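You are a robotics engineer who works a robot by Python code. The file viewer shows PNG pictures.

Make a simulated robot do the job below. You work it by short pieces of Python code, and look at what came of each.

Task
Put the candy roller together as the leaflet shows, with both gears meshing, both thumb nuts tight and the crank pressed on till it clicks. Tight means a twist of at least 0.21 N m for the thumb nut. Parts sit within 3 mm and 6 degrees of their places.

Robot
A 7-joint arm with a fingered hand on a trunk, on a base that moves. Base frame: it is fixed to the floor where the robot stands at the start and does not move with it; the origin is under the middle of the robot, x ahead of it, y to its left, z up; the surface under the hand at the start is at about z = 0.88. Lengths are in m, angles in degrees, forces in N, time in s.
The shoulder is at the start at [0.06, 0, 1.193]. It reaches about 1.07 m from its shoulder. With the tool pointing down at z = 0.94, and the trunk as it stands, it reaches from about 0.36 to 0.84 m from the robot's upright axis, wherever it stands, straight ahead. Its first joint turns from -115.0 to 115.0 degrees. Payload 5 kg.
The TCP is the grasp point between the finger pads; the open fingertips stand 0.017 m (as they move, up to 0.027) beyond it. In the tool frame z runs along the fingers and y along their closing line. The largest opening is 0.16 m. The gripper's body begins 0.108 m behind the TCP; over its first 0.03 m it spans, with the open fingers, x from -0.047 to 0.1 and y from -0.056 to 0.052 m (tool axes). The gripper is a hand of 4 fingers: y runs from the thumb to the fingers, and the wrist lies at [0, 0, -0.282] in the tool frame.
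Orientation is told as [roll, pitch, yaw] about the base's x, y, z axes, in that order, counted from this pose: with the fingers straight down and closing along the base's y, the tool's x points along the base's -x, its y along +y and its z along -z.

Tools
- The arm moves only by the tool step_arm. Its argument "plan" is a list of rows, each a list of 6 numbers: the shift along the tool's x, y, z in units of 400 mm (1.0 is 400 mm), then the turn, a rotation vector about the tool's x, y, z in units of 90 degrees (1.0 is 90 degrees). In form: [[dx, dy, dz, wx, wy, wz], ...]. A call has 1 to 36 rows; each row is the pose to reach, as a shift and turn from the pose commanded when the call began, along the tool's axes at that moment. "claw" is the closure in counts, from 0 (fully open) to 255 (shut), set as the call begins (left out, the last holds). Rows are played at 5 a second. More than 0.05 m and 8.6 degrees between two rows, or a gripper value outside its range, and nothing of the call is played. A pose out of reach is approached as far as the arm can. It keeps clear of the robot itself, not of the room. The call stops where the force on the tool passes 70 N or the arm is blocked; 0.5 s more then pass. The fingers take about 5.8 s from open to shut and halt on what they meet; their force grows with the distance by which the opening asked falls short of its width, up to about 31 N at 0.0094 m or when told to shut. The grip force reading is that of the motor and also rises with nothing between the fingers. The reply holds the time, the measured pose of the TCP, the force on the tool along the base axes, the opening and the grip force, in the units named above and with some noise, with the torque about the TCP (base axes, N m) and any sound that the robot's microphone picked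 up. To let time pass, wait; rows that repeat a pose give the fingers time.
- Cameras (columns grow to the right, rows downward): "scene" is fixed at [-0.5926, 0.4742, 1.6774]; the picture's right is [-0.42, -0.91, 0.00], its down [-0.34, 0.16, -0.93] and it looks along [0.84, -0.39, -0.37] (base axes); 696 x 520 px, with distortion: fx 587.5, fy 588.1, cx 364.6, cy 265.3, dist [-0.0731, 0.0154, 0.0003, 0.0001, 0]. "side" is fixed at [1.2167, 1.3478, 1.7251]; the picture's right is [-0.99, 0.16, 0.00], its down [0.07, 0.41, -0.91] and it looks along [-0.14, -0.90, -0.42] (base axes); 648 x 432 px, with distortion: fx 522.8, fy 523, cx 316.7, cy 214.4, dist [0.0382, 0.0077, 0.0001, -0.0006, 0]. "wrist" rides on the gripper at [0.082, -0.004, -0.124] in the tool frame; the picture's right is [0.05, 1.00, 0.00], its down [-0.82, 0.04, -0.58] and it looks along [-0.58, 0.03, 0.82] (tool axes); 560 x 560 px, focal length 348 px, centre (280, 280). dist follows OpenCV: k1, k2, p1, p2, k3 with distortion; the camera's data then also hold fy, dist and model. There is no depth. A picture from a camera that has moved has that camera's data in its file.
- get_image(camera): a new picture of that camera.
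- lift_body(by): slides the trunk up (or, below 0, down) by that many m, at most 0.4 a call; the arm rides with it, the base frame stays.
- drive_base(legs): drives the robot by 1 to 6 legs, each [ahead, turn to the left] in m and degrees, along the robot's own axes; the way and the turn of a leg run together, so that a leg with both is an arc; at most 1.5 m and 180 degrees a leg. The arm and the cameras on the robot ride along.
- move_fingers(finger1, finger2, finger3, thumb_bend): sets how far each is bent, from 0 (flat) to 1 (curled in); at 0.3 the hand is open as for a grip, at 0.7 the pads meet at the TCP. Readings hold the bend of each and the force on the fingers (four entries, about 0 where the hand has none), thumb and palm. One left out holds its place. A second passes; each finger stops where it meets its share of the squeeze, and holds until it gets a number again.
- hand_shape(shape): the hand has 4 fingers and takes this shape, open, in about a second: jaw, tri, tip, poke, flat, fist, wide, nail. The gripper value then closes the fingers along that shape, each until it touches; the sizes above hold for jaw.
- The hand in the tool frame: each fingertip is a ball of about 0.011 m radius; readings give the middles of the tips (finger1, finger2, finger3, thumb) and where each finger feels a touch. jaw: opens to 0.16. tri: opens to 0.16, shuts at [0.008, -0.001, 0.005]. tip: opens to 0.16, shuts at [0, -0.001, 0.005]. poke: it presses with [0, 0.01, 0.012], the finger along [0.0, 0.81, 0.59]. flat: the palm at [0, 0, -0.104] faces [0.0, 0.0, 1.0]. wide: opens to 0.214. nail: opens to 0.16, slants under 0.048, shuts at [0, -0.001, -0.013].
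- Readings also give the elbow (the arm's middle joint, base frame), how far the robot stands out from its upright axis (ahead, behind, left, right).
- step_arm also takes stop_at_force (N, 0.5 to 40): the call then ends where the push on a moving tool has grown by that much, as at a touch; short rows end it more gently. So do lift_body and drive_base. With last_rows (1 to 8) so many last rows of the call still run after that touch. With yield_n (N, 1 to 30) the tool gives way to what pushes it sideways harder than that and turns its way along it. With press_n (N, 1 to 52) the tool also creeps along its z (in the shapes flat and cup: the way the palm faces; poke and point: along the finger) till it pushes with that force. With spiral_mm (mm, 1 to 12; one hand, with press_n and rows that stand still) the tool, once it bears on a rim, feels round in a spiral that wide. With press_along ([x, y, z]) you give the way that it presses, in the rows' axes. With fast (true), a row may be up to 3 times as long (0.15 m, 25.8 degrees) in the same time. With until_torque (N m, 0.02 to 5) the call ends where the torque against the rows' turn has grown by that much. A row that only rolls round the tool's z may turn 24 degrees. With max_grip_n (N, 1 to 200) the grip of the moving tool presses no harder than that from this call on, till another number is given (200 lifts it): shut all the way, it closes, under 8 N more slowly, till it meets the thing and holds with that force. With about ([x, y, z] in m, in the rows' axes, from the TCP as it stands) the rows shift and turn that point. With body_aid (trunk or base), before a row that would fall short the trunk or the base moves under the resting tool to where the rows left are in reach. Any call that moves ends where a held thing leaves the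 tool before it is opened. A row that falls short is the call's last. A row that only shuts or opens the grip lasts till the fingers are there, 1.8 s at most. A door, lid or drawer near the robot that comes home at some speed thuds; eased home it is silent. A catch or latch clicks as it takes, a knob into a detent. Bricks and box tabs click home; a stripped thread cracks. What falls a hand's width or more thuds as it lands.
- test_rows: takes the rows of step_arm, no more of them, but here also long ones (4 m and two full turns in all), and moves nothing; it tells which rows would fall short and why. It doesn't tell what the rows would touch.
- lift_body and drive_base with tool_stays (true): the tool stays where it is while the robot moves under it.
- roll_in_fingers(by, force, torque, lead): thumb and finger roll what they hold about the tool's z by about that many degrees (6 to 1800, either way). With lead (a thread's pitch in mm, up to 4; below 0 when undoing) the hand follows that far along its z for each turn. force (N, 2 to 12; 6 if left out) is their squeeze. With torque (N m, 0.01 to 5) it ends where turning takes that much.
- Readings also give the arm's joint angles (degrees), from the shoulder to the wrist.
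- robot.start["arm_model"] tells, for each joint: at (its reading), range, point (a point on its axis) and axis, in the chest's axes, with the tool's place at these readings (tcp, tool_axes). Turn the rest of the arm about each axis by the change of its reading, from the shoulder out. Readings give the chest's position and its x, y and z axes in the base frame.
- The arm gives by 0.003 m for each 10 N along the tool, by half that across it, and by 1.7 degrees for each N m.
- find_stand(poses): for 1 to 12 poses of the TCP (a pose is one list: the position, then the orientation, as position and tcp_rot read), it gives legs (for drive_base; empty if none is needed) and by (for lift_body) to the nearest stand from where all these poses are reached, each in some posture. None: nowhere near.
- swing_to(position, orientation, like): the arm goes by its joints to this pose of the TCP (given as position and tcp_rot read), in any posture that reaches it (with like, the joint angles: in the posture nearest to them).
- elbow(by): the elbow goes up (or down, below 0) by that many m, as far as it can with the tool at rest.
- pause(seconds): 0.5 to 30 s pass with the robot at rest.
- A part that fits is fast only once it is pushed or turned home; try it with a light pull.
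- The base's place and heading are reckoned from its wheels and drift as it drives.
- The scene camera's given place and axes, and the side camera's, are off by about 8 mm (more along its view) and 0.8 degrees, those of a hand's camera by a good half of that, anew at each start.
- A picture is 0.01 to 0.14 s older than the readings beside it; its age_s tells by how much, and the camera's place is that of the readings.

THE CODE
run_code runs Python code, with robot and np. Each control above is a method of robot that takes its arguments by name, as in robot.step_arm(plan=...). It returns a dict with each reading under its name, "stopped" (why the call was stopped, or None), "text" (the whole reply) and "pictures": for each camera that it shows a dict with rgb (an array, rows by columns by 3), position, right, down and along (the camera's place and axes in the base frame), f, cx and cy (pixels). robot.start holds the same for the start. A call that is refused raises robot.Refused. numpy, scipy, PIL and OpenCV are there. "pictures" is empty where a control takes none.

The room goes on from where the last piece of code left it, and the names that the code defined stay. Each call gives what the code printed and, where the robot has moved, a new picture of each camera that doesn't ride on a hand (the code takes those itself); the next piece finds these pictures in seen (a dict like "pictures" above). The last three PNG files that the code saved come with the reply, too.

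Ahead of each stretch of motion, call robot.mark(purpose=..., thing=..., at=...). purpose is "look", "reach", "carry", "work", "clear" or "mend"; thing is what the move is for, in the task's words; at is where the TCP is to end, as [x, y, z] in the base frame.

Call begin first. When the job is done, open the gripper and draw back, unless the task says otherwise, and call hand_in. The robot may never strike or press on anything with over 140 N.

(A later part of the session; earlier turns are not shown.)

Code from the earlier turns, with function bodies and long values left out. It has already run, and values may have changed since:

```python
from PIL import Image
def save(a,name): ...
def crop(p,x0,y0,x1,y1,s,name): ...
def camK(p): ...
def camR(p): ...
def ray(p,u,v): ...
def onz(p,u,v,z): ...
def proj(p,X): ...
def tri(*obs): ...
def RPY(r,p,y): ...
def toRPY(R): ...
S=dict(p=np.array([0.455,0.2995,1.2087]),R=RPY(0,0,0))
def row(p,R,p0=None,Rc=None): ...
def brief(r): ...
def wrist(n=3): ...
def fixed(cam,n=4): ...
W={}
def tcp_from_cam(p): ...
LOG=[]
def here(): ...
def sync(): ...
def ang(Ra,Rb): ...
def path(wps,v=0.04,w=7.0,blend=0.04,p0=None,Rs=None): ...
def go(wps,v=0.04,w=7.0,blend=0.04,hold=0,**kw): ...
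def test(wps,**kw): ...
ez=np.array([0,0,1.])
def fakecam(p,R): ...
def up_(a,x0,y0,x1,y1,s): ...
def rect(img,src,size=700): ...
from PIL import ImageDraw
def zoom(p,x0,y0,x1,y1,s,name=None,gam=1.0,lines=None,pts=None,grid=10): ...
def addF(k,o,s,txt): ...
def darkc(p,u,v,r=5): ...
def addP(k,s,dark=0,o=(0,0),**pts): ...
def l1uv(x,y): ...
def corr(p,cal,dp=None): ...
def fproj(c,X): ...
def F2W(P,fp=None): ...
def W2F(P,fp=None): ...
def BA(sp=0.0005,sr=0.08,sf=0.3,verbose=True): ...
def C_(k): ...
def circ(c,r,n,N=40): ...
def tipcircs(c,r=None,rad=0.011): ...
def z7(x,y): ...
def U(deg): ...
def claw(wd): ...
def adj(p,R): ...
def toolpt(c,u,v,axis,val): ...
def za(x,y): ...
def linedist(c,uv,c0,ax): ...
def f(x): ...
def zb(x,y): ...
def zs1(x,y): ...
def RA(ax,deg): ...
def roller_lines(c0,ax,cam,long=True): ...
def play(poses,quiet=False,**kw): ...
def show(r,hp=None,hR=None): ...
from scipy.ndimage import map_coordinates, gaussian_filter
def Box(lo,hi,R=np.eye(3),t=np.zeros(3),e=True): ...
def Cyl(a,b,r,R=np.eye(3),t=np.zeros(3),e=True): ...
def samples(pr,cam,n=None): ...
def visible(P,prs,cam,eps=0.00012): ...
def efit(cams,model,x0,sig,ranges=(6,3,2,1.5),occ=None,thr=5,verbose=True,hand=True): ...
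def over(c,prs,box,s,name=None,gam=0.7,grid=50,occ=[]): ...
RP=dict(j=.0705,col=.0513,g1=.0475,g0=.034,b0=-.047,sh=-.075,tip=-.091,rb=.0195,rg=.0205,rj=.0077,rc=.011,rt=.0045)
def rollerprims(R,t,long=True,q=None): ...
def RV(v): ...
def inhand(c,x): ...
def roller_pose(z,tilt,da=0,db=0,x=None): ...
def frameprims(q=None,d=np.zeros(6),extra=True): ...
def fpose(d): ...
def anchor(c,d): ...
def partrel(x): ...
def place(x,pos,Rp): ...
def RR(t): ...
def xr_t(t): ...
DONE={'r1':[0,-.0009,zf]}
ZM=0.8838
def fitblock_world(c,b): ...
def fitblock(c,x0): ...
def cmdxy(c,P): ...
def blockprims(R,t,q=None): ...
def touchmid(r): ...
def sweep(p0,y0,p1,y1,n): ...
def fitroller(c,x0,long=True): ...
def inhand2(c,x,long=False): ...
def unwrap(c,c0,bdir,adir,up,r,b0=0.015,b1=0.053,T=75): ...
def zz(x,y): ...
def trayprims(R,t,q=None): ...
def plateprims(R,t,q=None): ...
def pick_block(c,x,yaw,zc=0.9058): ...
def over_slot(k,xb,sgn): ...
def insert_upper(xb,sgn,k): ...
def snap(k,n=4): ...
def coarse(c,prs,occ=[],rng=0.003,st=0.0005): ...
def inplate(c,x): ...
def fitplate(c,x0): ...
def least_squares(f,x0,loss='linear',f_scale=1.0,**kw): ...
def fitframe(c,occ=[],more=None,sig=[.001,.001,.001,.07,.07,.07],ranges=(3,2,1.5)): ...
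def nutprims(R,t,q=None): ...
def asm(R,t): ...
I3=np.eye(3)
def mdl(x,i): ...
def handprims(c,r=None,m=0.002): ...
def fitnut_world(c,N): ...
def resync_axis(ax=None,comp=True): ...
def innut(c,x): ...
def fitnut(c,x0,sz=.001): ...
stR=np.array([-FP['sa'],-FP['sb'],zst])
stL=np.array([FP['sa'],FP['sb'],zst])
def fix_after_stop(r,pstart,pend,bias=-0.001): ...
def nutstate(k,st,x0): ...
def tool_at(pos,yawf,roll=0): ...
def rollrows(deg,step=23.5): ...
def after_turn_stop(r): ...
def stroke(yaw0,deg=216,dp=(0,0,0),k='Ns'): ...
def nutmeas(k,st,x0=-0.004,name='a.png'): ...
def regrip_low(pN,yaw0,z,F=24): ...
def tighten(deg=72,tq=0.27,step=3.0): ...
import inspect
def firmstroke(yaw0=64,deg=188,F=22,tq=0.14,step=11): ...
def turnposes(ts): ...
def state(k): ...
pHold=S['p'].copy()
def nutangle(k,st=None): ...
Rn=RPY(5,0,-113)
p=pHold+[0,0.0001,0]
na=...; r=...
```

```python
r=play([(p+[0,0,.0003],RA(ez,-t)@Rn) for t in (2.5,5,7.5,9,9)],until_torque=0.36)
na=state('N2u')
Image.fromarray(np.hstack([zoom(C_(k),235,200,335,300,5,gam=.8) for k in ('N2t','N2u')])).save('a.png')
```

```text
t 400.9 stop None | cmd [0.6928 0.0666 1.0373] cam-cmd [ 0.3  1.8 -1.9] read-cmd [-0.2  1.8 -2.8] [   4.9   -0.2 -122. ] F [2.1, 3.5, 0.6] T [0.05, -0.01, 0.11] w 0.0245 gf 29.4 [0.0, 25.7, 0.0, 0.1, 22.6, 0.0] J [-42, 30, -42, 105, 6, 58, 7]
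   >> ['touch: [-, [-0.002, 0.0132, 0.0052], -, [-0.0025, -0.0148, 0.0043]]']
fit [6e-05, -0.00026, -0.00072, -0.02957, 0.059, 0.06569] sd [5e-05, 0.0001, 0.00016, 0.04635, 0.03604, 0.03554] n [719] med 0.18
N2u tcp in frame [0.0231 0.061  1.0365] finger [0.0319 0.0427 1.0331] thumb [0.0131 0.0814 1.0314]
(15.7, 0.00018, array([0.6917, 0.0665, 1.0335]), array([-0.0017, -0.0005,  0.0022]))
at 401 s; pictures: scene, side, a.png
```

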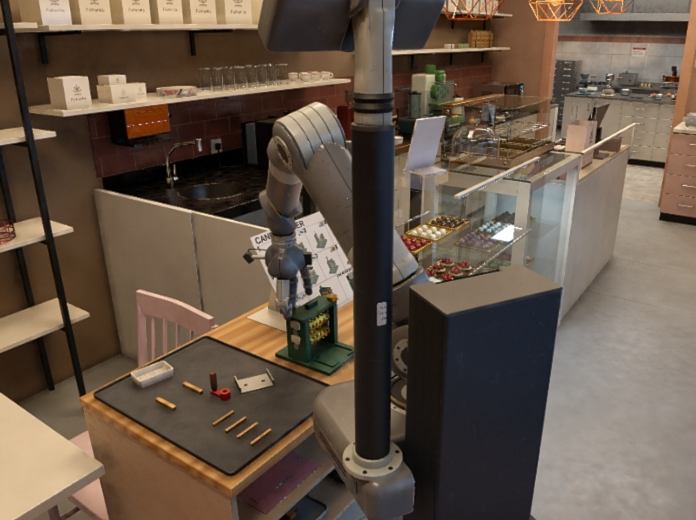

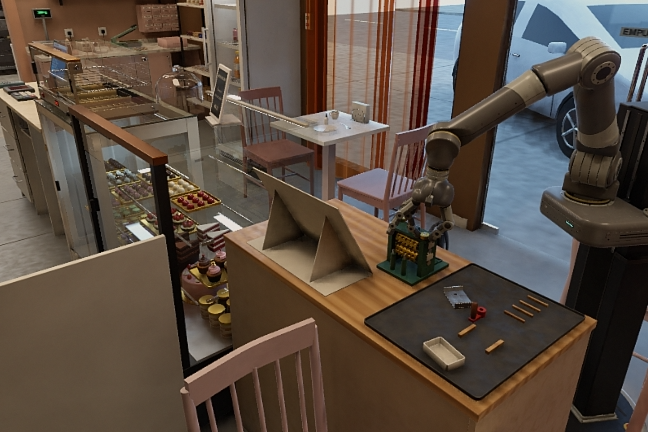

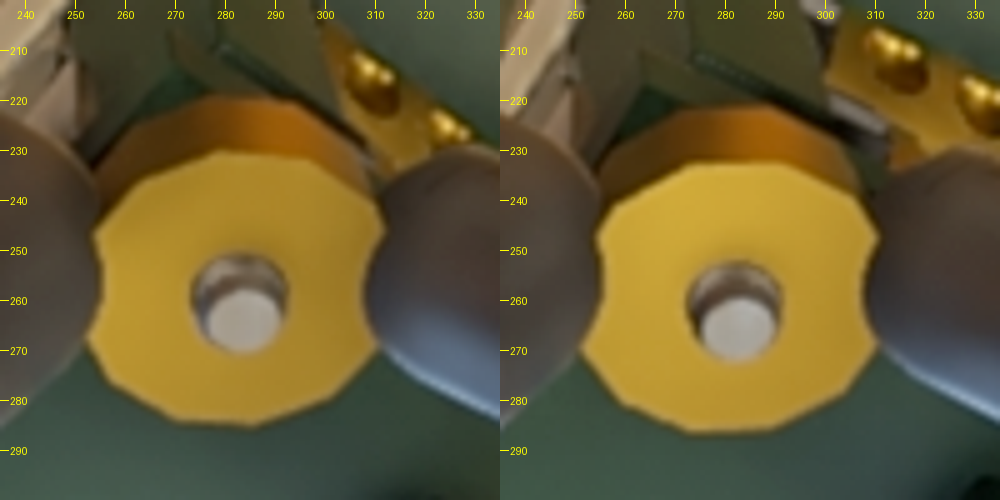

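```python
r=tighten(deg=9,tq=0.17,step=1.5)
na=state('N2v')
Image.fromarray(np.hstack([zoom(C_(k),235,200,335,300,5,gam=.8) for k in ('N2u','N2v')])).save('a.png')
```

```text
t 402.5 stop None | cmd [0.6928 0.0666 1.0373] cam-cmd [ 2.3  3.1 -2.1] read-cmd [ 2.9  2.8 -2.8] [   4.9   -0.3 -131. ] F [5.1, 4.3, 0.7] T [0.03, 0.04, 0.14] w 0.0239 gf 29.6 [0.0, 25.9, 0.0, 0.1, 23.1, 0.0] J [-45, 32, -46, 104, 8, 60, 14]
   >> ['touch: [-, [-0.0018, 0.013, 0.0056], -, [-0.0016, -0.014, 0.0047]]']
fit [0.0014, 0.00118, -0.00131, -0.0723, 0.05733, 0.12653] sd [4e-05, 9e-05, 0.00018, 0.04276, 0.0352, 0.03373] n [738] med 0.17
N2v tcp in frame [0.0244 0.0606 1.0362] finger [0.0301 0.0411 1.0328] thumb [0.0176 0.0823 1.0312]
(16.8, 0.00018, array([0.693 , 0.0681, 1.0332]), array([-0.0026, -0.0009,  0.0016]))
at 402 s; pictures: scene, side, a.png
```

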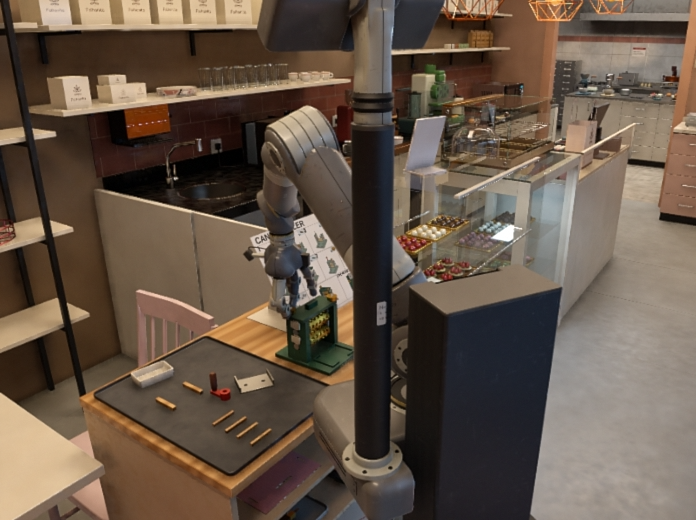

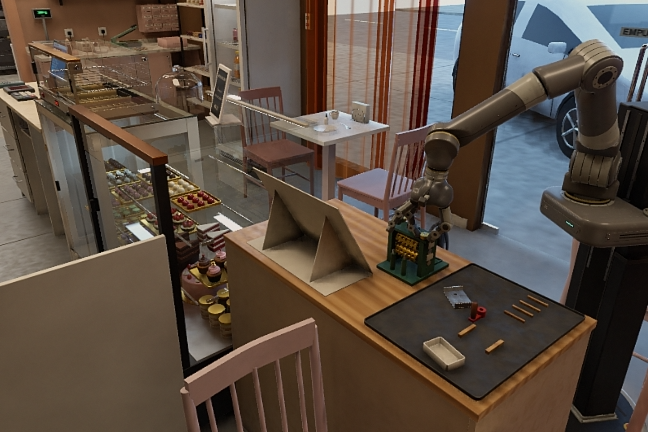

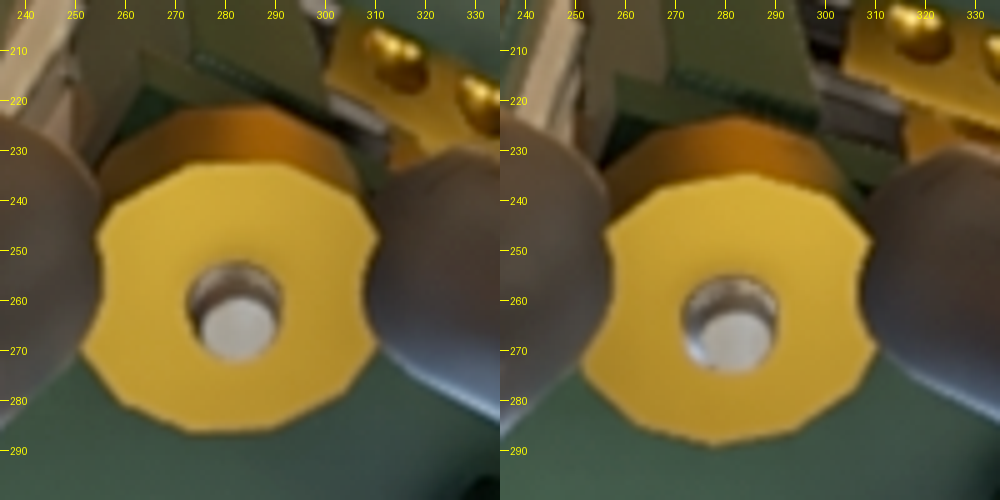

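```python
robot.mark(purpose='mend',thing='left thumb nut',at=pHold.tolist())
Rn=RPY(5,0,-111); p=pHold+[-0.0002,-0.0003,0.0006]
r=play([(S['p'].copy(),S['R'])]+path([(p,Rn)],w=8),claw=claw(0.034))
robot.mark(purpose='work',thing='left thumb nut',at=p.tolist())
r=play([(p,Rn)]*3,claw=255,max_grip_n=27)
na=state('N2w'); T0=r['ft_torque'][2]
if abs(na[3][0])<0.0016:
    r=tighten(deg=9,tq=0.27-0.7*max(T0,0),step=1.5)
    na=state('N2x')
    Image.fromarray(np.hstack([zoom(C_(k),235,200,335,300,5,gam=.8) for k in ('N2w','N2x')])).save('a.png')
```

```text
t 405.5 stop None | cmd [0.6926 0.0662 1.0376] cam-cmd [-0.5 -0.7 -0.1] read-cmd [-0.4  0.3 -2.1] [   5.1   -0.4 -111.1] F [0.0, -0.2, -0.9] T [-0.01, -0.02, -0.01] w 0.0339 gf 0.0 [0.1, 0.1, 0.0, 0.1, 0.0, 0.1] J [-40, 29, -40, 106, 6, 57, -3]
t 407.2 stop None | cmd [0.6926 0.0662 1.0376] cam-cmd [-0.6  0.7 -2.4] read-cmd [-1.8  0.1 -3.2] [   4.9   -0.4 -110.8] F [-1.5, 0.5, 0.9] T [0.01, 0.03, 0.17] w 0.0237 gf 26.8 [0.1, 23.1, 0.1, 0.1, 25.0, 0.0] J [-40, 29, -40, 106, 6, 57, -3]
   >> ['mean force: [-0.73, 0.35, 0.13]', 'touch: [-, [-0.0014, 0.0138, 0.005], -, [0.0017, -0.0131, 0.0041]]']
fit [0.00017, 0.00045, -0.00093, 0.02286, 0.08698, 0.21374] sd [3e-05, 7e-05, 8e-05, 0.04117, 0.03045, 0.033] n [844] med 0.17
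N2w tcp in frame [0.021  0.0602 1.0357] finger [0.0334 0.0441 1.032 ] thumb [0.0071 0.0786 1.0306]
(16.7, 0.0002, array([0.6919, 0.0675, 1.0332]), array([0.001 , 0.    , 0.0016]))
t 409.6 stop None | cmd [0.6926 0.0662 1.0376] cam-cmd [-0.4  1.8 -1.7] read-cmd [-1.8  0.3 -3. ] [   5.    -0.6 -119.8] F [-2.1, -0.1, -0.4] T [0.01, 0.06, 0.25] w 0.0237 gf 26.6 [0.0, 25.8, 0.0, 0.1, 26.7, 0.1] J [-42, 30, -42, 105, 6, 58, 5]
   >> ['touch: [-, [-0.0016, 0.0133, 0.0052], -, [-0.0001, -0.0144, 0.0048]]']
fit [0.00049, 0.0004, -0.00107, -0.02082, 0.05976, 0.07967] sd [5e-05, 0.0001, 0.00016, 0.04484, 0.03508, 0.03442] n [732] med 0.16
N2x tcp in frame [0.0211 0.0604 1.0371] finger [0.0308 0.0415 1.0329] thumb [0.0109 0.0805 1.0306]
(13.6, 0.00019, array([0.6923, 0.0671, 1.0333]), array([0.0004, 0.    , 0.0027]))
at 410 s; pictures: scene, side, a.png
```

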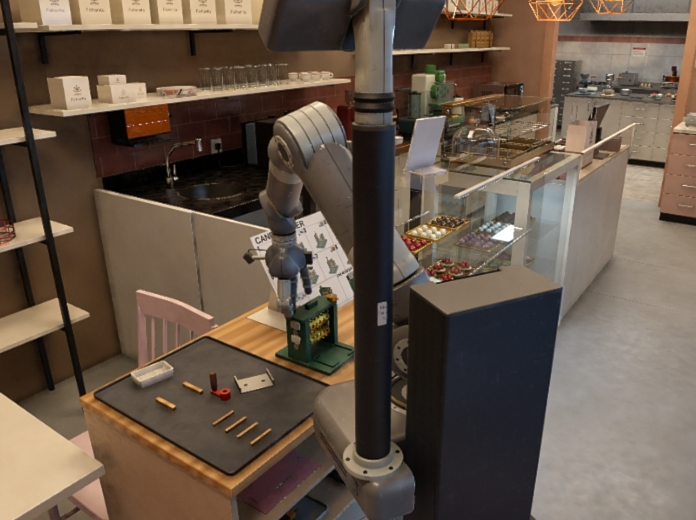

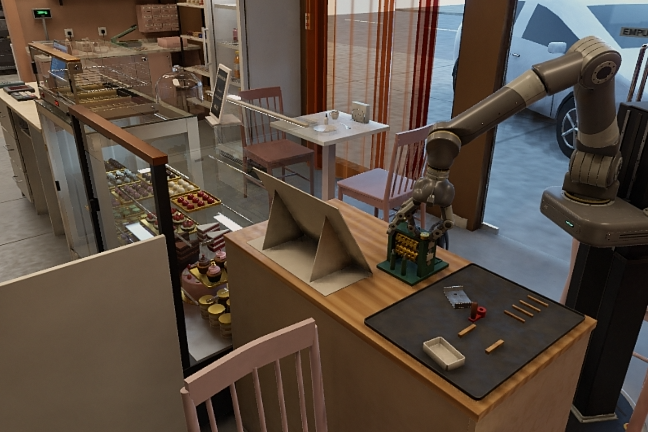

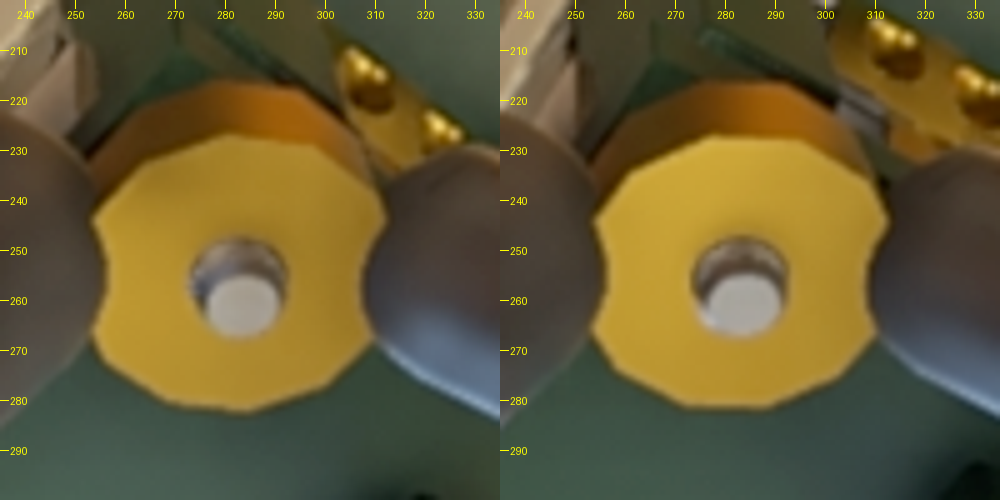

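```python
R_=S['R'].copy()
r=play([(S['p'].copy(),RA(ez,-t)@R_) for t in (1.2,2.4,3.6,4.5,4.5)],max_grip_n=30,until_torque=0.2)
na=state('N2y')
```

```text
t 410.6 stop None | cmd [0.6926 0.0662 1.0376] cam-cmd [ 0.7  0.1 -3.7] read-cmd [-1.5  0.5 -3. ] [   5.1   -0.3 -124.2] F [-3.8, 0.7, 0.5] T [0.01, 0.05, 0.21] w 0.0238 gf 30.0 [0.0, 26.9, 0.0, 0.1, 28.7, 0.0] J [-43, 30, -44, 105, 6, 59, 9]
   >> ['touch: [-, [0.0, 0.0131, 0.0045], -, [-0.001, -0.0137, 0.004]]']
fit [0.00068, -0.00041, -0.00341, -0.04185, 0.11041, 0.08364] sd [5e-05, 9e-05, 0.00015, 0.04591, 0.03621, 0.03543] n [707] med 0.16
N2y tcp in frame [0.0214 0.0607 1.0377] finger [0.0297 0.0411 1.0334] thumb [0.0128 0.0815 1.0311]
(12.2, 0.00019, array([0.6928, 0.0674, 1.0331]), array([ 0.0011, -0.0001,  0.0011]))
at 411 s; pictures: scene, side
```

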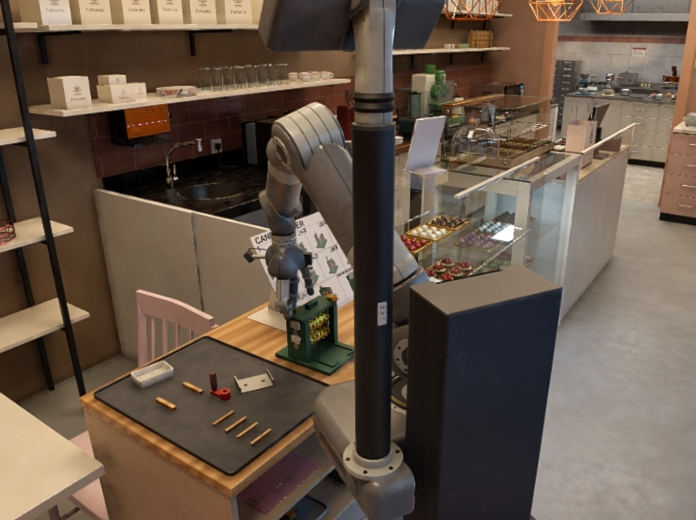

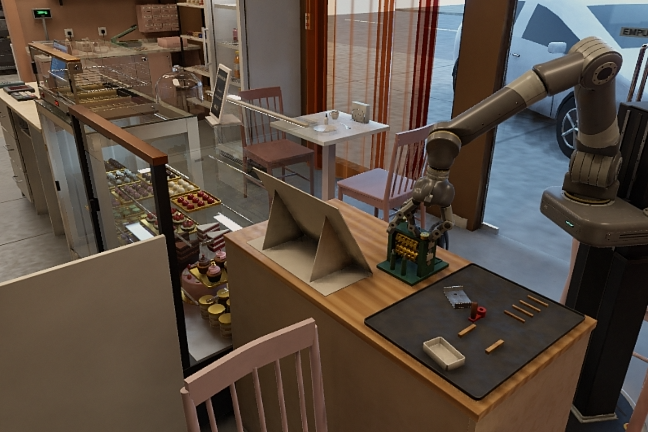

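```python
Rn=RPY(5,0,-107); p=pHold+[0.0001,0.0,0.0006]
r=play([(S['p'].copy(),S['R'])]+path([(p,Rn)],w=8),claw=claw(0.034))
na=state('N2z0')
p=p+Rn@np.array([np.clip(na[3][0]-0.0002,-.001,.001),0,0])
r=play([(p,Rn)]*3,claw=255,max_grip_n=30)
na=state('N2z1'); T0=r['ft_torque'][2]
if abs(na[3][0])<0.0016:
    r=tighten(deg=10,tq=0.37-0.8*max(T0,0),step=2.0)
    na=state('N2z2')
```

```text
t 412.7 stop None | cmd [0.6929 0.0665 1.0376] cam-cmd [-0.5 -0.2 -2. ] read-cmd [-0.9 -0.1 -1.2] [   5.2   -0.4 -107.1] F [0.1, 0.6, -0.4] T [0.02, 0.03, 0.03] w 0.0332 gf 0.2 [0.0, 0.0, 0.0, 0.0, 0.0, 0.0] J [-39, 28, -38, 106, 5, 57, -6]
fit [0.00047, 0.00048, 0.00046, -0.03989, 0.10507, 0.04034] sd [3e-05, 7e-05, 8e-05, 0.03925, 0.03072, 0.03375] n [847] med 0.16
N2z0 tcp in frame [0.0212 0.0597 1.0361] finger [0.039  0.0387 1.0326] thumb [0.0018 0.0803 1.0296]
(12.6, 0.00017, array([0.6918, 0.0668, 1.0334]), array([ 0.0002, -0.0009,  0.003 ]))
t 414.2 stop None | cmd [0.6929 0.0665 1.0376] cam-cmd [-0.7  0.1 -3.2] read-cmd [-1.7  0.8 -3.3] [   5.    -0.5 -107. ] F [-2.0, -0.1, -0.9] T [0.03, 0.08, 0.09] w 0.0226 gf 30.2 [0.1, 26.7, 0.0, 0.0, 28.7, 0.0] J [-39, 28, -38, 106, 5, 57, -6]
   >> ['mean force: [-0.93, 0.29, 0.09]', 'touch: [-, [-0.0013, 0.0127, 0.005], -, [0.0003, -0.014, 0.0047]]']
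fit [0.00026, 0.00066, -0.00096, 0.06321, 0.17946, 0.06511] sd [3e-05, 7e-05, 8e-05, 0.04044, 0.03007, 0.03286] n [829] med 0.16
N2z1 tcp in frame [0.021  0.0603 1.0352] finger [0.0338 0.0444 1.031 ] thumb [0.0068 0.0773 1.0305]
(12.9, 0.00017, array([0.6918, 0.0678, 1.0331]), array([ 0.0008, -0.0002,  0.0012]))
t 415.6 stop stopped in row 4: the torque grew by the amount asked; the commanded pose is now the measured one | cmd [0.6916 0.0676 1.0351] cam-cmd [0.5 0.3 0.8] read-cmd [-0.5 -0.3 -0.8] [   4.8   -0.6 -111.6] F [-0.9, -1.4, -0.3] T [0.0, 0.03, 0.39] w 0.0219 gf 29.5 [0.1, 28.9, 0.0, 0.0, 30.0, 0.0] J [-40, 29, -40, 105, 5, 57, -2]
   >> ['touch: [-, [-0.0013, 0.013, 0.0049], -, [0.002, -0.0135, 0.0038]]']
fit [0.00034, 0.00147, -0.00036, 0.09606, 0.13823, 0.20967] sd [3e-05, 7e-05, 8e-05, 0.04066, 0.03013, 0.03256] n [829] med 0.17
N2z2 tcp in frame [0.021  0.0601 1.0353] finger [0.0324 0.0433 1.0311] thumb [0.0069 0.0782 1.0297]
(12.5, 0.00019, array([0.6918, 0.068 , 1.0333]), array([ 0.0005, -0.0002,  0.0018]))
at 416 s; pictures: scene, side
```

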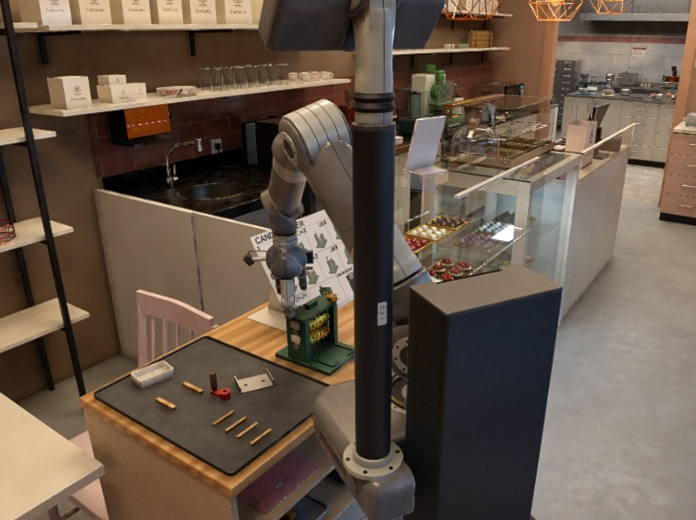

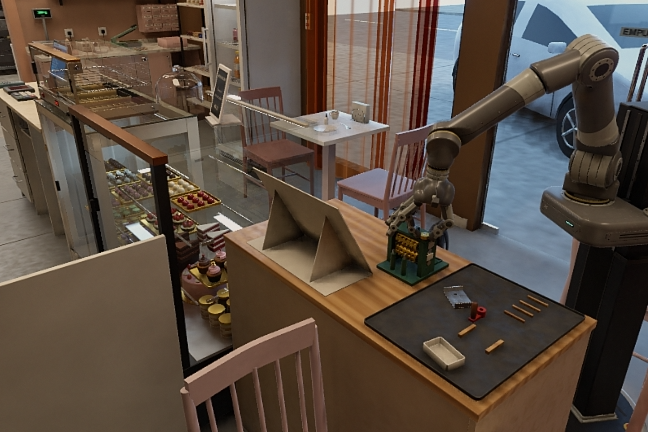

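```python
DONE['nL']=(stL+[0,0,-0.004]).tolist()
ims=[]; hub=np.array([0.606,0.274,0.905])
good=[]
for k in W:
    try: c=C_(k)
    except Exception: continue
    dd=(hub-c['position'])@c['along']
    if dd<0.05: continue
    q=fproj(c,hub)[0]
    if 15<q[0]<545 and 15<q[1]<470: good.append((round(float(dd),3),k,q.round(0).tolist()))
good.sort(); print(good)
tiles=[]
for dd,k,q in good[:12]:
    c=C_(k); h=int(0.05*348/dd); x0=int(np.clip(q[0]-h,0,560-2*h)); y0=int(np.clip(q[1]-h,0,560-2*h))
    im=Image.fromarray(zoom(c,x0,y0,x0+2*h,y0+2*h,400/(2*h),gam=.7,grid=50)).resize((400,400)); ImageDraw.Draw(im).text((300,380),k,fill=(0,255,255)); tiles.append(np.array(im))
while len(tiles)%4: tiles.append(tiles[0]*0)
Image.fromarray(np.vstack([np.hstack(tiles[i:i+4]) for i in range(0,len(tiles),4)])).save('a.png')
```

```text
[(0.11, 'G2', [542.0, 87.0]), (0.126, 'r2e', [42.0, 77.0]), (0.13, 'G3', [501.0, 80.0]), (0.134, 'r2c', [55.0, 82.0]), (0.147, 'G1', [475.0, 67.0]), (0.152, 'r2a', [83.0, 76.0]), (0.158, 'r2f', [87.0, 83.0]), (0.174, 'N1b', [21.0, 413.0]), (0.199, 'B1', [116.0, 251.0]), (0.213, 'N1a', [71.0, 341.0]), (0.242, 'r1a', [518.0, 283.0]), (0.26, 'r1d', [479.0, 194.0]), (0.26, 'r1e', [479.0, 194.0]), (0.268, 'f3', [433.0, 47.0]), (0.297, 'A3', [534.0, 247.0]), (0.299, 'A1', [426.0, 424.0]), (0.303, 'B3', [530.0, 245.0]), (0.348, 'N2f', [446.0, 316.0]), (0.365, 'N2e', [437.0, 302.0]), (0.374, 'r2h', [214.0, 443.0]), (0.374, 'r2i', [214.0, 443.0]), (0.399, 'G6', [220.0, 406.0]), (0.4, 'G5', [220.0, 406.0]), (0.423, 'r2g', [222.0, 392.0]), (0.424, 'G4', [221.0, 384.0]), (0.425, 'f1', [506.0, 229.0]), (0.428, 's1', [258.0, 165.0]), (0.459, 'N1i', [299.0, 430.0]), (0.459, 'Ns', [299.0, 430.0]), (0.461, 'N1h', [297.0, 428.0]), (0.482, 's0', [256.0, 233.0])]
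at 416 s; pictures: a.png
```

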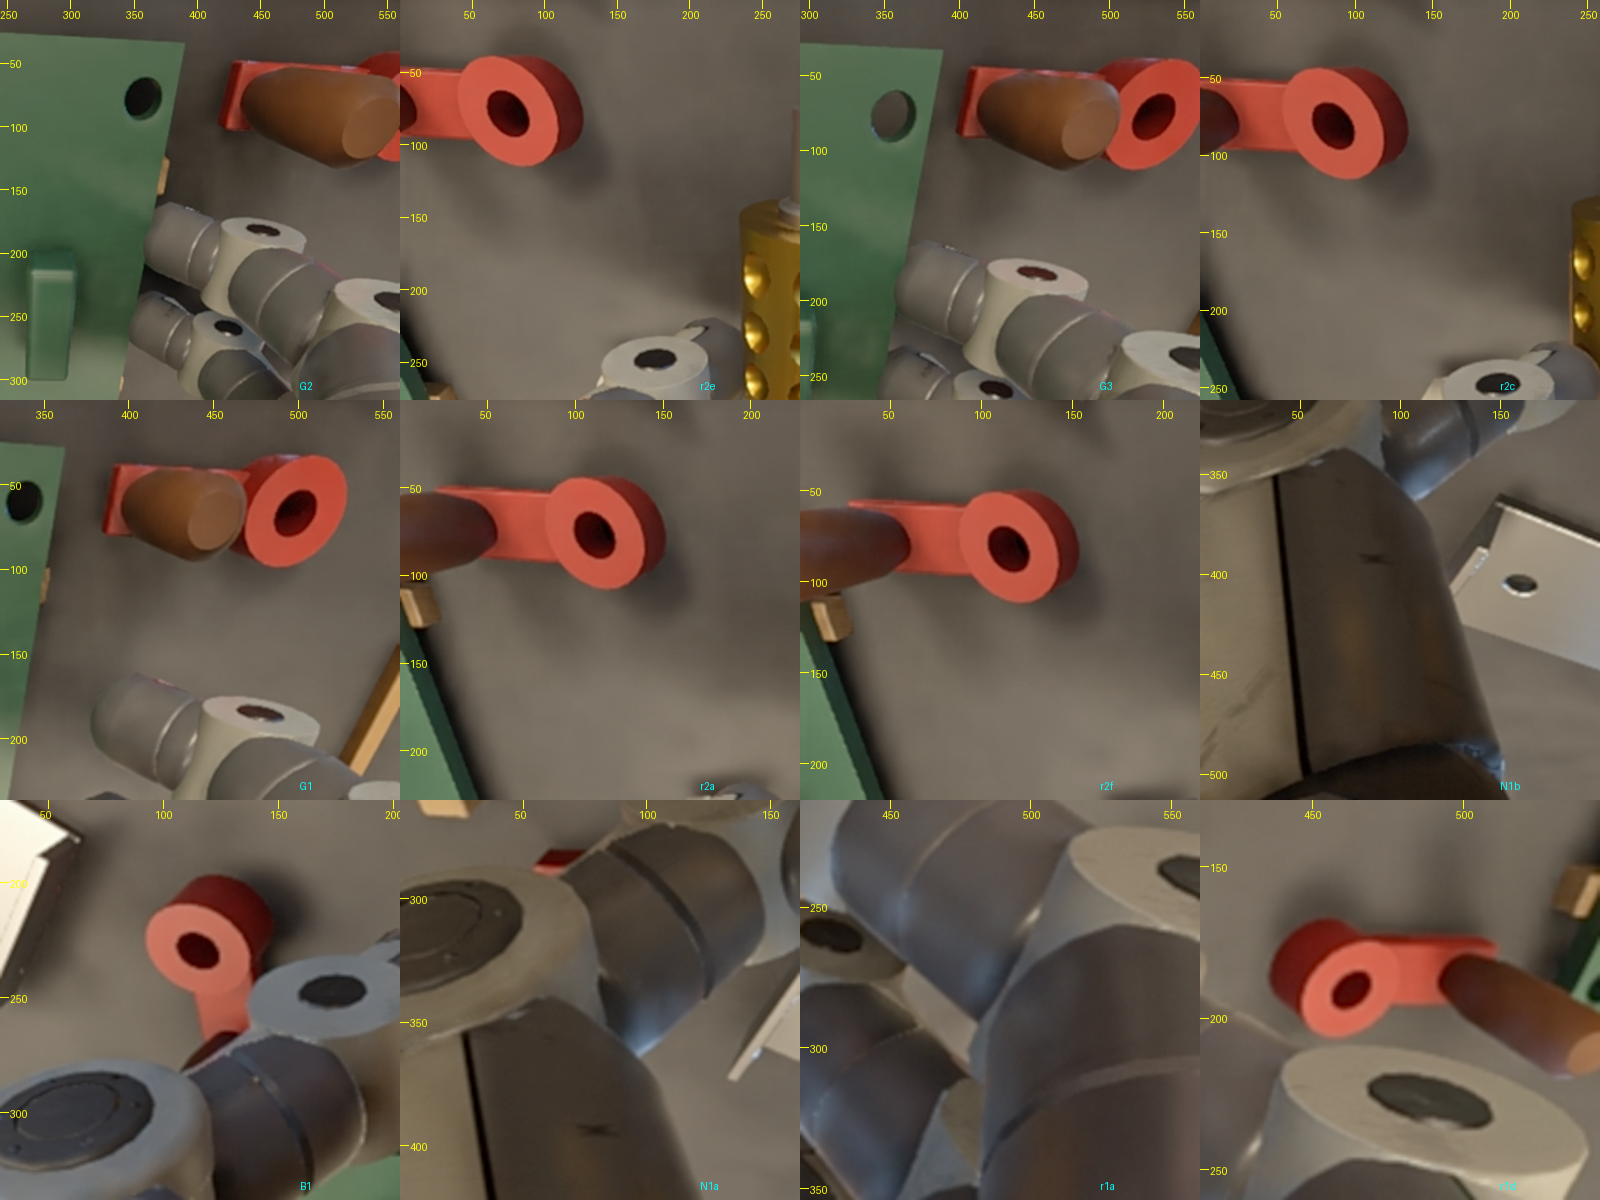

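```python
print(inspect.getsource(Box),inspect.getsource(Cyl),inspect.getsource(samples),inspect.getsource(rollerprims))
KP=dict(r=.0125,h=.019,hr=.005,aw=.0085,at=.007,al=.042,L=.032,hh=.056,kr=.0085,tr=.005)
def crankprims(R,t,q=None):
    q=q or KP; hole=Cyl([0,0,q['h']],[0,0,q['h']+.00002],q['hr'],R,t); hole['ghost']=True
    top=Cyl([q['L'],0,q['hh']],[q['L'],0,q['hh']+.00002],q['tr'],R,t); top['ghost']=True
    hole2=Cyl([0,0,-.00002],[0,0,0],q['hr'],R,t); hole2['ghost']=True
    return [Cyl([0,0,0],[0,0,q['h']],q['r'],R,t),hole,Box([.008,-q['aw'],0.0001],[q['al'],q['aw'],q['at']],R,t),top,Cyl([q['L'],0,q['at']+.004],[q['L'],0,q['hh']-.006],q['kr'],R,t,False),Cyl([q['L'],0,q['at']],[q['L'],0,q['hh']-.0005],q['tr']+.0003,R,t,False)]
ks=['G1','G2','G3','r2a','r2c','r2e','r2f','B1','r1d','f3']; cs=[C_(k) for k in ks]
print(tri((C_('G1'),451,71),(C_('G2'),539,106),(C_('r1d'),541,212),(C_('G3'),486,86)))
keys=['r','h','hr','aw','at','al','L','hh','tr']
def mk(x,i):
    q=dict(KP); q.update(dict(zip(keys,x[3:12]))); return crankprims(RA(ez,x[2]),np.array([x[0],x[1],ZM])+x[12+3*i:15+3*i],q)
x0=[0.5946,0.2675,30]+[KP[k] for k in keys]+[0]*(3*len(ks))
xk=efit(cs,mk,x0,[.002,.002,3]+[.002]*9+[.0007]*(3*len(ks)),ranges=(7,5,3,2,1.5))
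print(dict(zip(keys,xk[3:12].round(4))))
tiles=[]
for i,c in enumerate(cs[:10]):
    dd=(hub-c['position'])@c['along']; q=fproj(c,hub)[0]; h=int(0.04*348/dd); x0_=int(np.clip(q[0]-h,0,560-2*h)); y0_=int(np.clip(q[1]-h,0,560-2*h))
    tiles.append(np.array(Image.fromarray(over(c,mk(xk,i),(x0_,y0_,x0_+2*h,y0_+2*h),400/(2*h))).resize((400,400))))
tiles=[tiles[i] for i in (0,1,2,3,4,7,8,9)]
Image.fromarray(np.vstack([np.hstack(tiles[i:i+4]) for i in range(0,8,4)])).save('a.png')
_=zoom(C_('l1'),0,0,560,560,2,'b.png',grid=50)
```

```text
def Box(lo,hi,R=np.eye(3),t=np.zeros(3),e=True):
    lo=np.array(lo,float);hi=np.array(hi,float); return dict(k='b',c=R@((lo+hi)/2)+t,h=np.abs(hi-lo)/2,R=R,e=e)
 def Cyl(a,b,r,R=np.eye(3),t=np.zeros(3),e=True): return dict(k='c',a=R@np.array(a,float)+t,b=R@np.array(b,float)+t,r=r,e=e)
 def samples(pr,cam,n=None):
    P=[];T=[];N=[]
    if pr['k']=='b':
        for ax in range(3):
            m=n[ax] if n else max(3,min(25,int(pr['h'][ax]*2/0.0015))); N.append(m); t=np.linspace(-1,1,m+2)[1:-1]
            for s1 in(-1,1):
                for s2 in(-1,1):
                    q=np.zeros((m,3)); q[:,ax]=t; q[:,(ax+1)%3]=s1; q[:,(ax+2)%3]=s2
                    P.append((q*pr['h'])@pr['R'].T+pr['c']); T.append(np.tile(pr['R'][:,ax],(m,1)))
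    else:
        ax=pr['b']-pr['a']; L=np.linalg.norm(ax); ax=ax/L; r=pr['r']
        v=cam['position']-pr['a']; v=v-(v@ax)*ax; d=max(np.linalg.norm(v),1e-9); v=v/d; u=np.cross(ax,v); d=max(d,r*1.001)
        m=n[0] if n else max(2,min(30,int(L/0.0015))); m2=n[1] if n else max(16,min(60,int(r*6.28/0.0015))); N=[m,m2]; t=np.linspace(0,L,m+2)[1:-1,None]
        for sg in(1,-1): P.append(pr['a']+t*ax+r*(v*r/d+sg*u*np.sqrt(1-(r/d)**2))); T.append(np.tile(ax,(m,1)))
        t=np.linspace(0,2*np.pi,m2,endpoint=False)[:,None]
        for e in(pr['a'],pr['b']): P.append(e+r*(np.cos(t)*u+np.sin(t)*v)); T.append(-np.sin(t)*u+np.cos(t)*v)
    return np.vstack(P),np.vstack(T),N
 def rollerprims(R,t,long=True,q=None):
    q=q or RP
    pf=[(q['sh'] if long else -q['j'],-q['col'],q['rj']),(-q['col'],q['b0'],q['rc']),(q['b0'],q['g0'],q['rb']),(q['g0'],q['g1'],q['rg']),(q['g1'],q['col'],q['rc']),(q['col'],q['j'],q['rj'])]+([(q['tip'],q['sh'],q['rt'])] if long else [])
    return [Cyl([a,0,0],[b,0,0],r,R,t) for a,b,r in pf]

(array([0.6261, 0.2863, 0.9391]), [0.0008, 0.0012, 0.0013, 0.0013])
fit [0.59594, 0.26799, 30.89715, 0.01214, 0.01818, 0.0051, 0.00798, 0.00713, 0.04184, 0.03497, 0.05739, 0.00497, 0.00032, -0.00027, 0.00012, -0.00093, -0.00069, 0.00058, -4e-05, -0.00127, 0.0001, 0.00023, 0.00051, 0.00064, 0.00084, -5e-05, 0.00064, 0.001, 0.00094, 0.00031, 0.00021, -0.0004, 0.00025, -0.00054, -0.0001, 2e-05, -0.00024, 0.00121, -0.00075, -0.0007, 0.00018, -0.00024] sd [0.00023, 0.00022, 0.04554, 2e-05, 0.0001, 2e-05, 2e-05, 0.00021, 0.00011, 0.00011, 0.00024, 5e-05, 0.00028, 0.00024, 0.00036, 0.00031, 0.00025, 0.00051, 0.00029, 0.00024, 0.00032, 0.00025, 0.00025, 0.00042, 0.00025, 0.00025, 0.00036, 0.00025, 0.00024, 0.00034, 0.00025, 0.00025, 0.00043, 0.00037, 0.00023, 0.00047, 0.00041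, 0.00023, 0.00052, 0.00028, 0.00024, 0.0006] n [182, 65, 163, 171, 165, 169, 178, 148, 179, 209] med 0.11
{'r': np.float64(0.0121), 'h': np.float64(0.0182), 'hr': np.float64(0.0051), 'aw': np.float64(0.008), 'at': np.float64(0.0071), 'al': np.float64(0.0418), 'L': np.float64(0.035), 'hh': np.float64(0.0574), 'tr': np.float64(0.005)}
at 416 s; pictures: a.png, b.png
```

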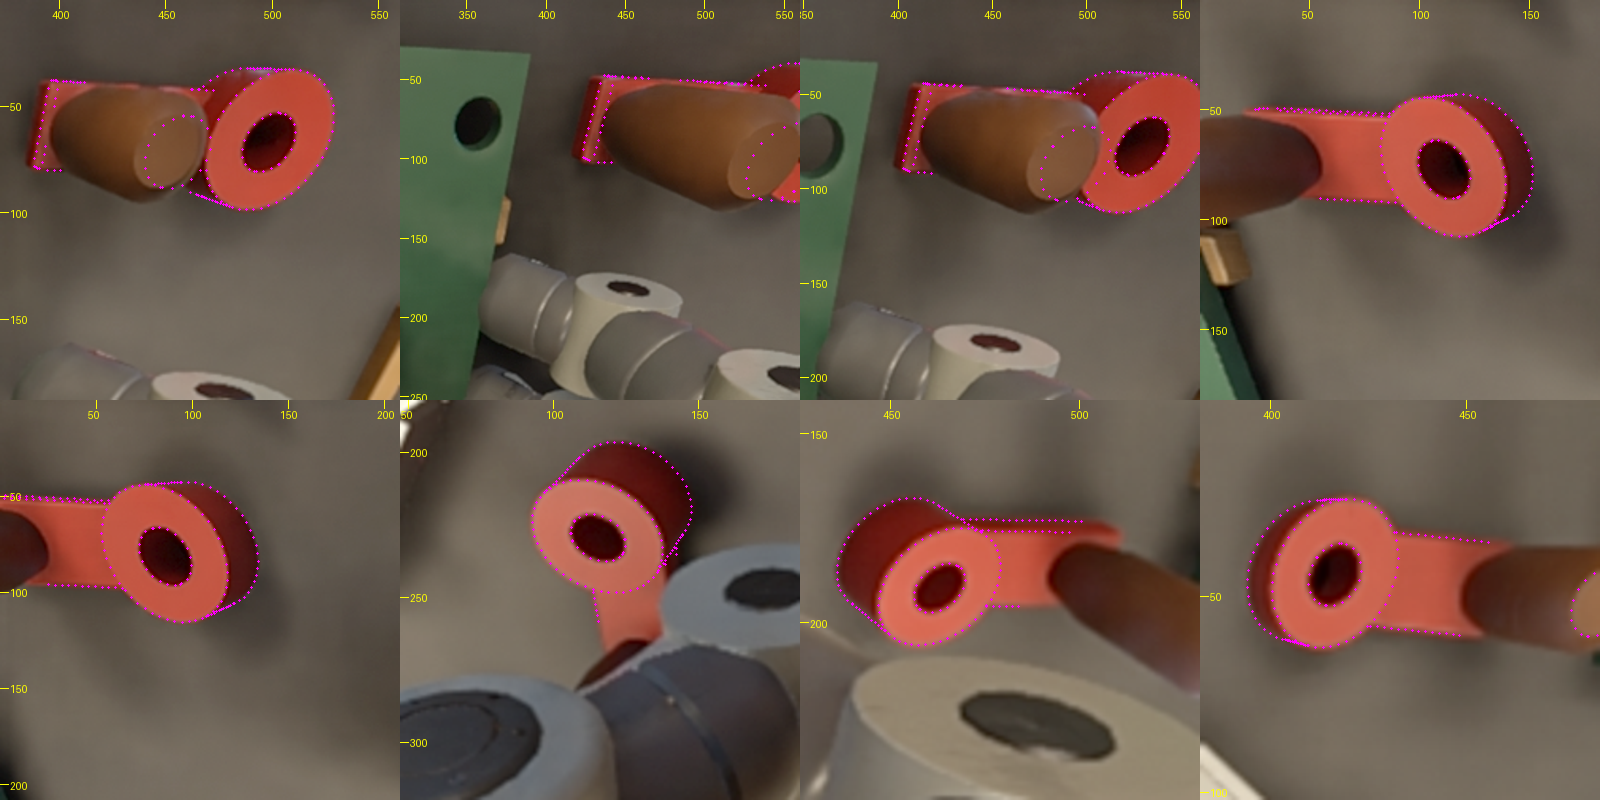

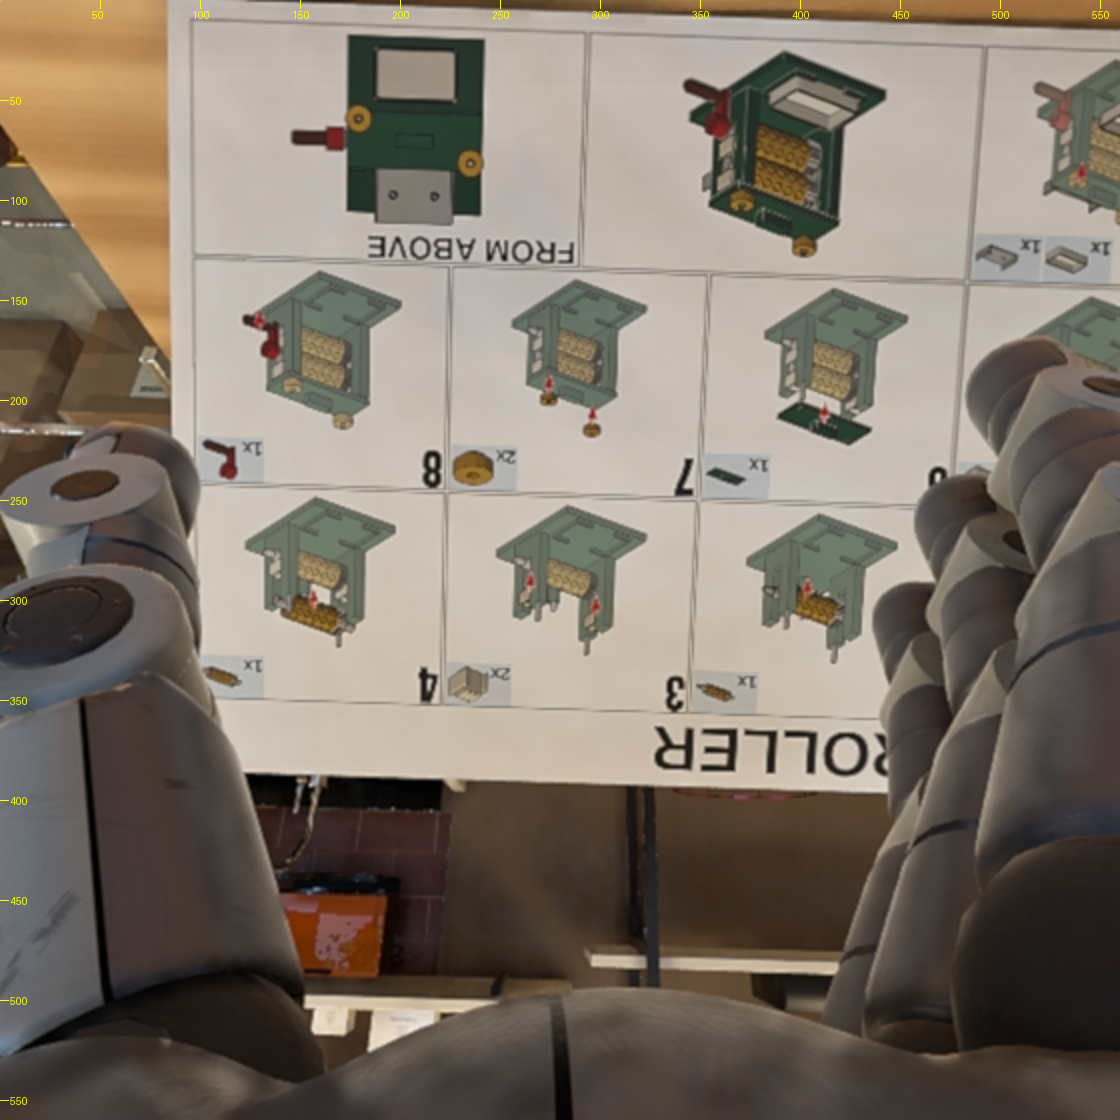

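```python
KP.update(r=.0121,h=.0182,hr=.0051,aw=.008,at=.007,al=.044,L=.036,hh=.056,tr=.0054,kr=.008)
K0=np.array([xk[0],xk[1],ZM]); Kyaw=xk[2]
c=C_('l1')
def rz(x0,y0,x1,y1,s): return zoom(c,x0,y0,x1,y1,s,grid=0,gam=.8)[::-1,::-1]
a=rz(130,5,260,125,6); b=rz(325,15,455,135,6); d_=rz(95,125,225,245,6); e=rz(430,25,560,145,6)
Image.fromarray(np.vstack([np.hstack([a,b]),np.hstack([d_,e])])).save('a.png'); print(RP)
```

```text
{'j': 0.07061164797890916, 'col': 0.05026517897436878, 'g1': 0.04736791485629102, 'g0': 0.03340823384552966, 'b0': -0.047429765935142476, 'sh': -0.075, 'tip': -0.091, 'rb': 0.0199, 'rg': 0.020398537889026465, 'rj': 0.008, 'rc': 0.010625303469286591, 'rt': 0.0045}
at 416 s; pictures: a.png
```

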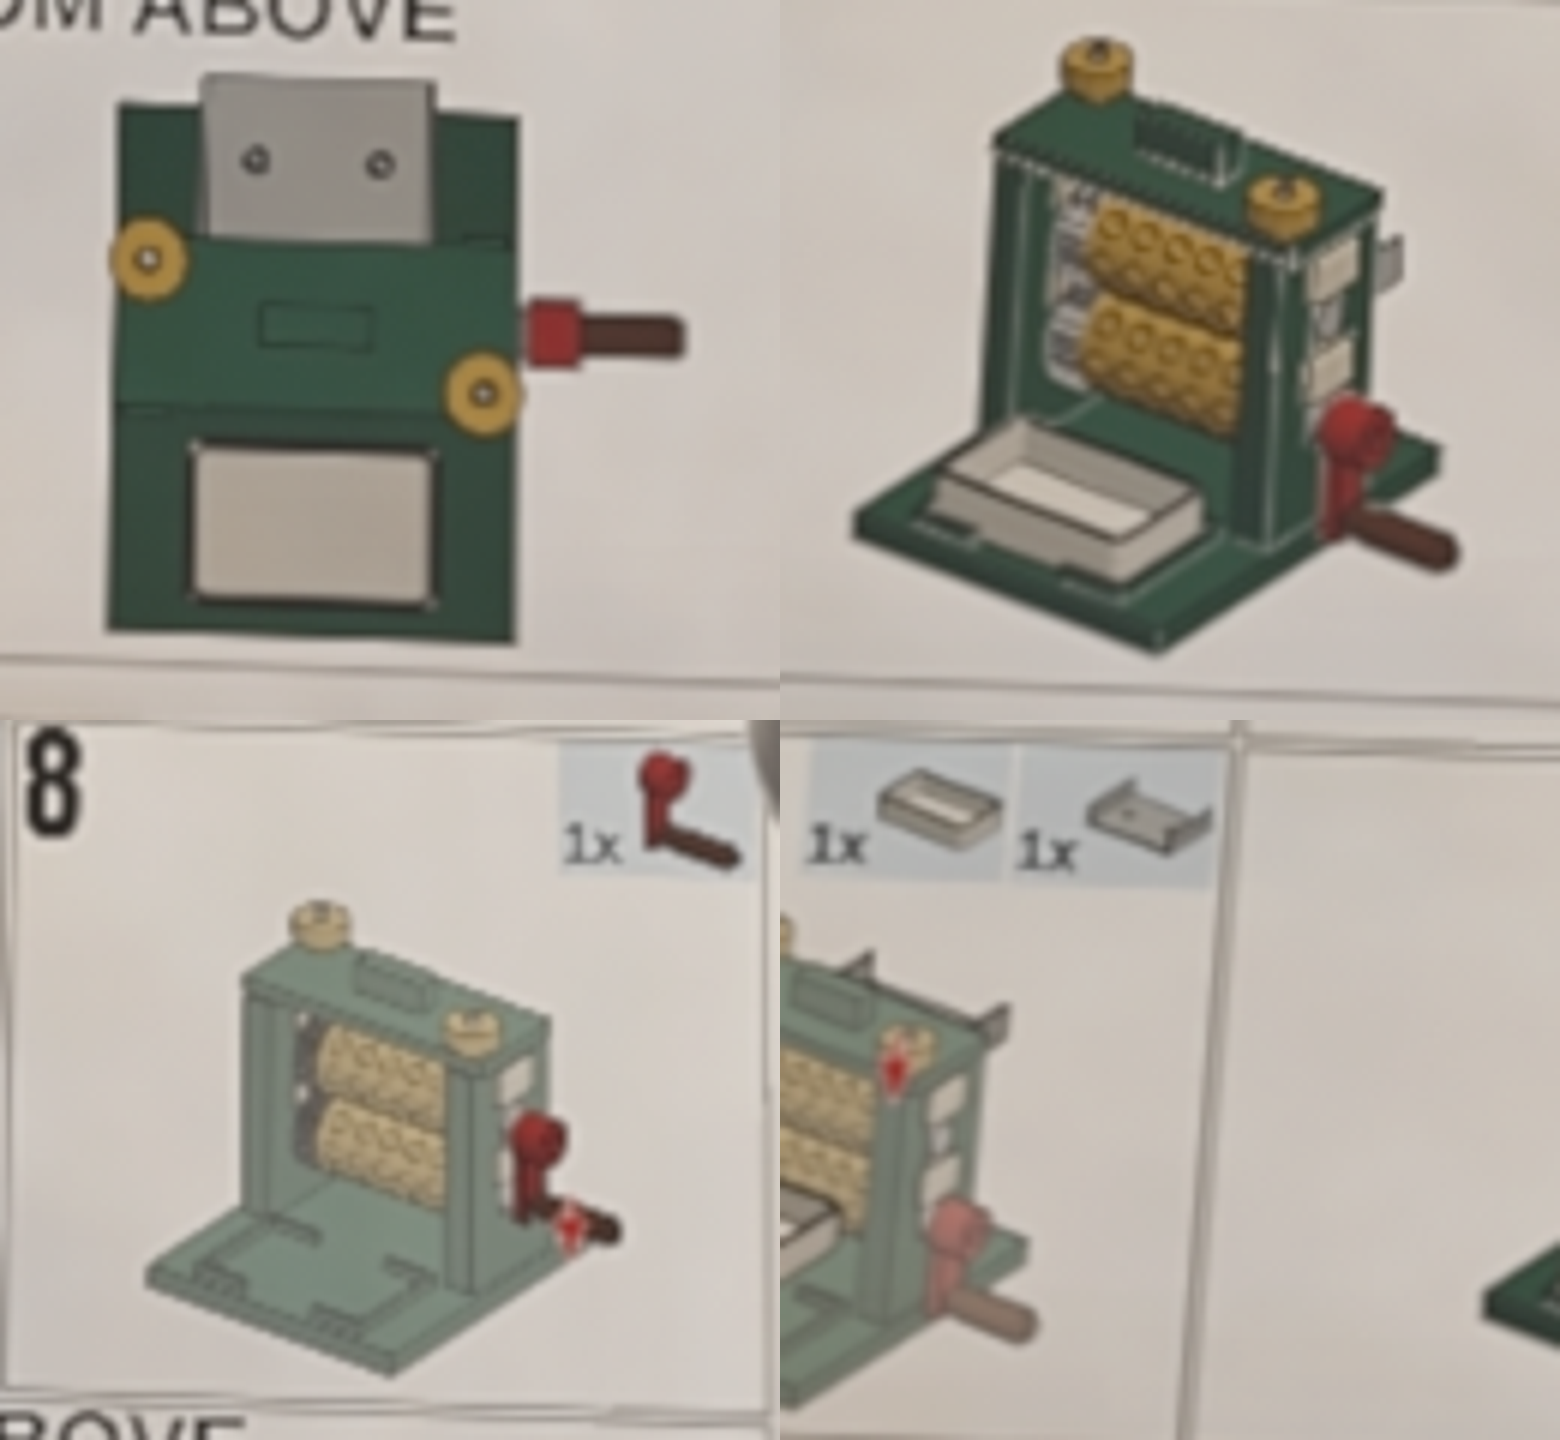

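```python
AM=robot.start['arm_model']; print(AM)
print([l[0]['bend'] for l in LOG[-4:]])
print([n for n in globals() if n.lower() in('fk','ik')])
```

```text
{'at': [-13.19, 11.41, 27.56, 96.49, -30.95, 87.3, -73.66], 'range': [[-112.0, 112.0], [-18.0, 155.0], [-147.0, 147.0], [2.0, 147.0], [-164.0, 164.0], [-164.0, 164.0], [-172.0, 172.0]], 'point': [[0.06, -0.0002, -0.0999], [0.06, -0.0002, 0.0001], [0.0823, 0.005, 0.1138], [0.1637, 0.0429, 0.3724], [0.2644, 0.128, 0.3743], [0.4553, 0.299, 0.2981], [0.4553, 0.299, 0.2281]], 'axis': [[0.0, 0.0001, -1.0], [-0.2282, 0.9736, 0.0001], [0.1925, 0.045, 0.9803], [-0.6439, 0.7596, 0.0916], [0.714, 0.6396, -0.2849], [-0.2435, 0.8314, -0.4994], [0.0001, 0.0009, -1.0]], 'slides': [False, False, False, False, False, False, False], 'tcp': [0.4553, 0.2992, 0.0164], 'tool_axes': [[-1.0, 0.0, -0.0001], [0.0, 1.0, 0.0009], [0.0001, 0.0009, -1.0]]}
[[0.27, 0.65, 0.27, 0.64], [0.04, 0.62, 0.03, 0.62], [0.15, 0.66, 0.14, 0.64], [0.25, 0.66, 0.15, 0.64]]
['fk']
at 416 s; pictures: none, as the robot has not moved
```

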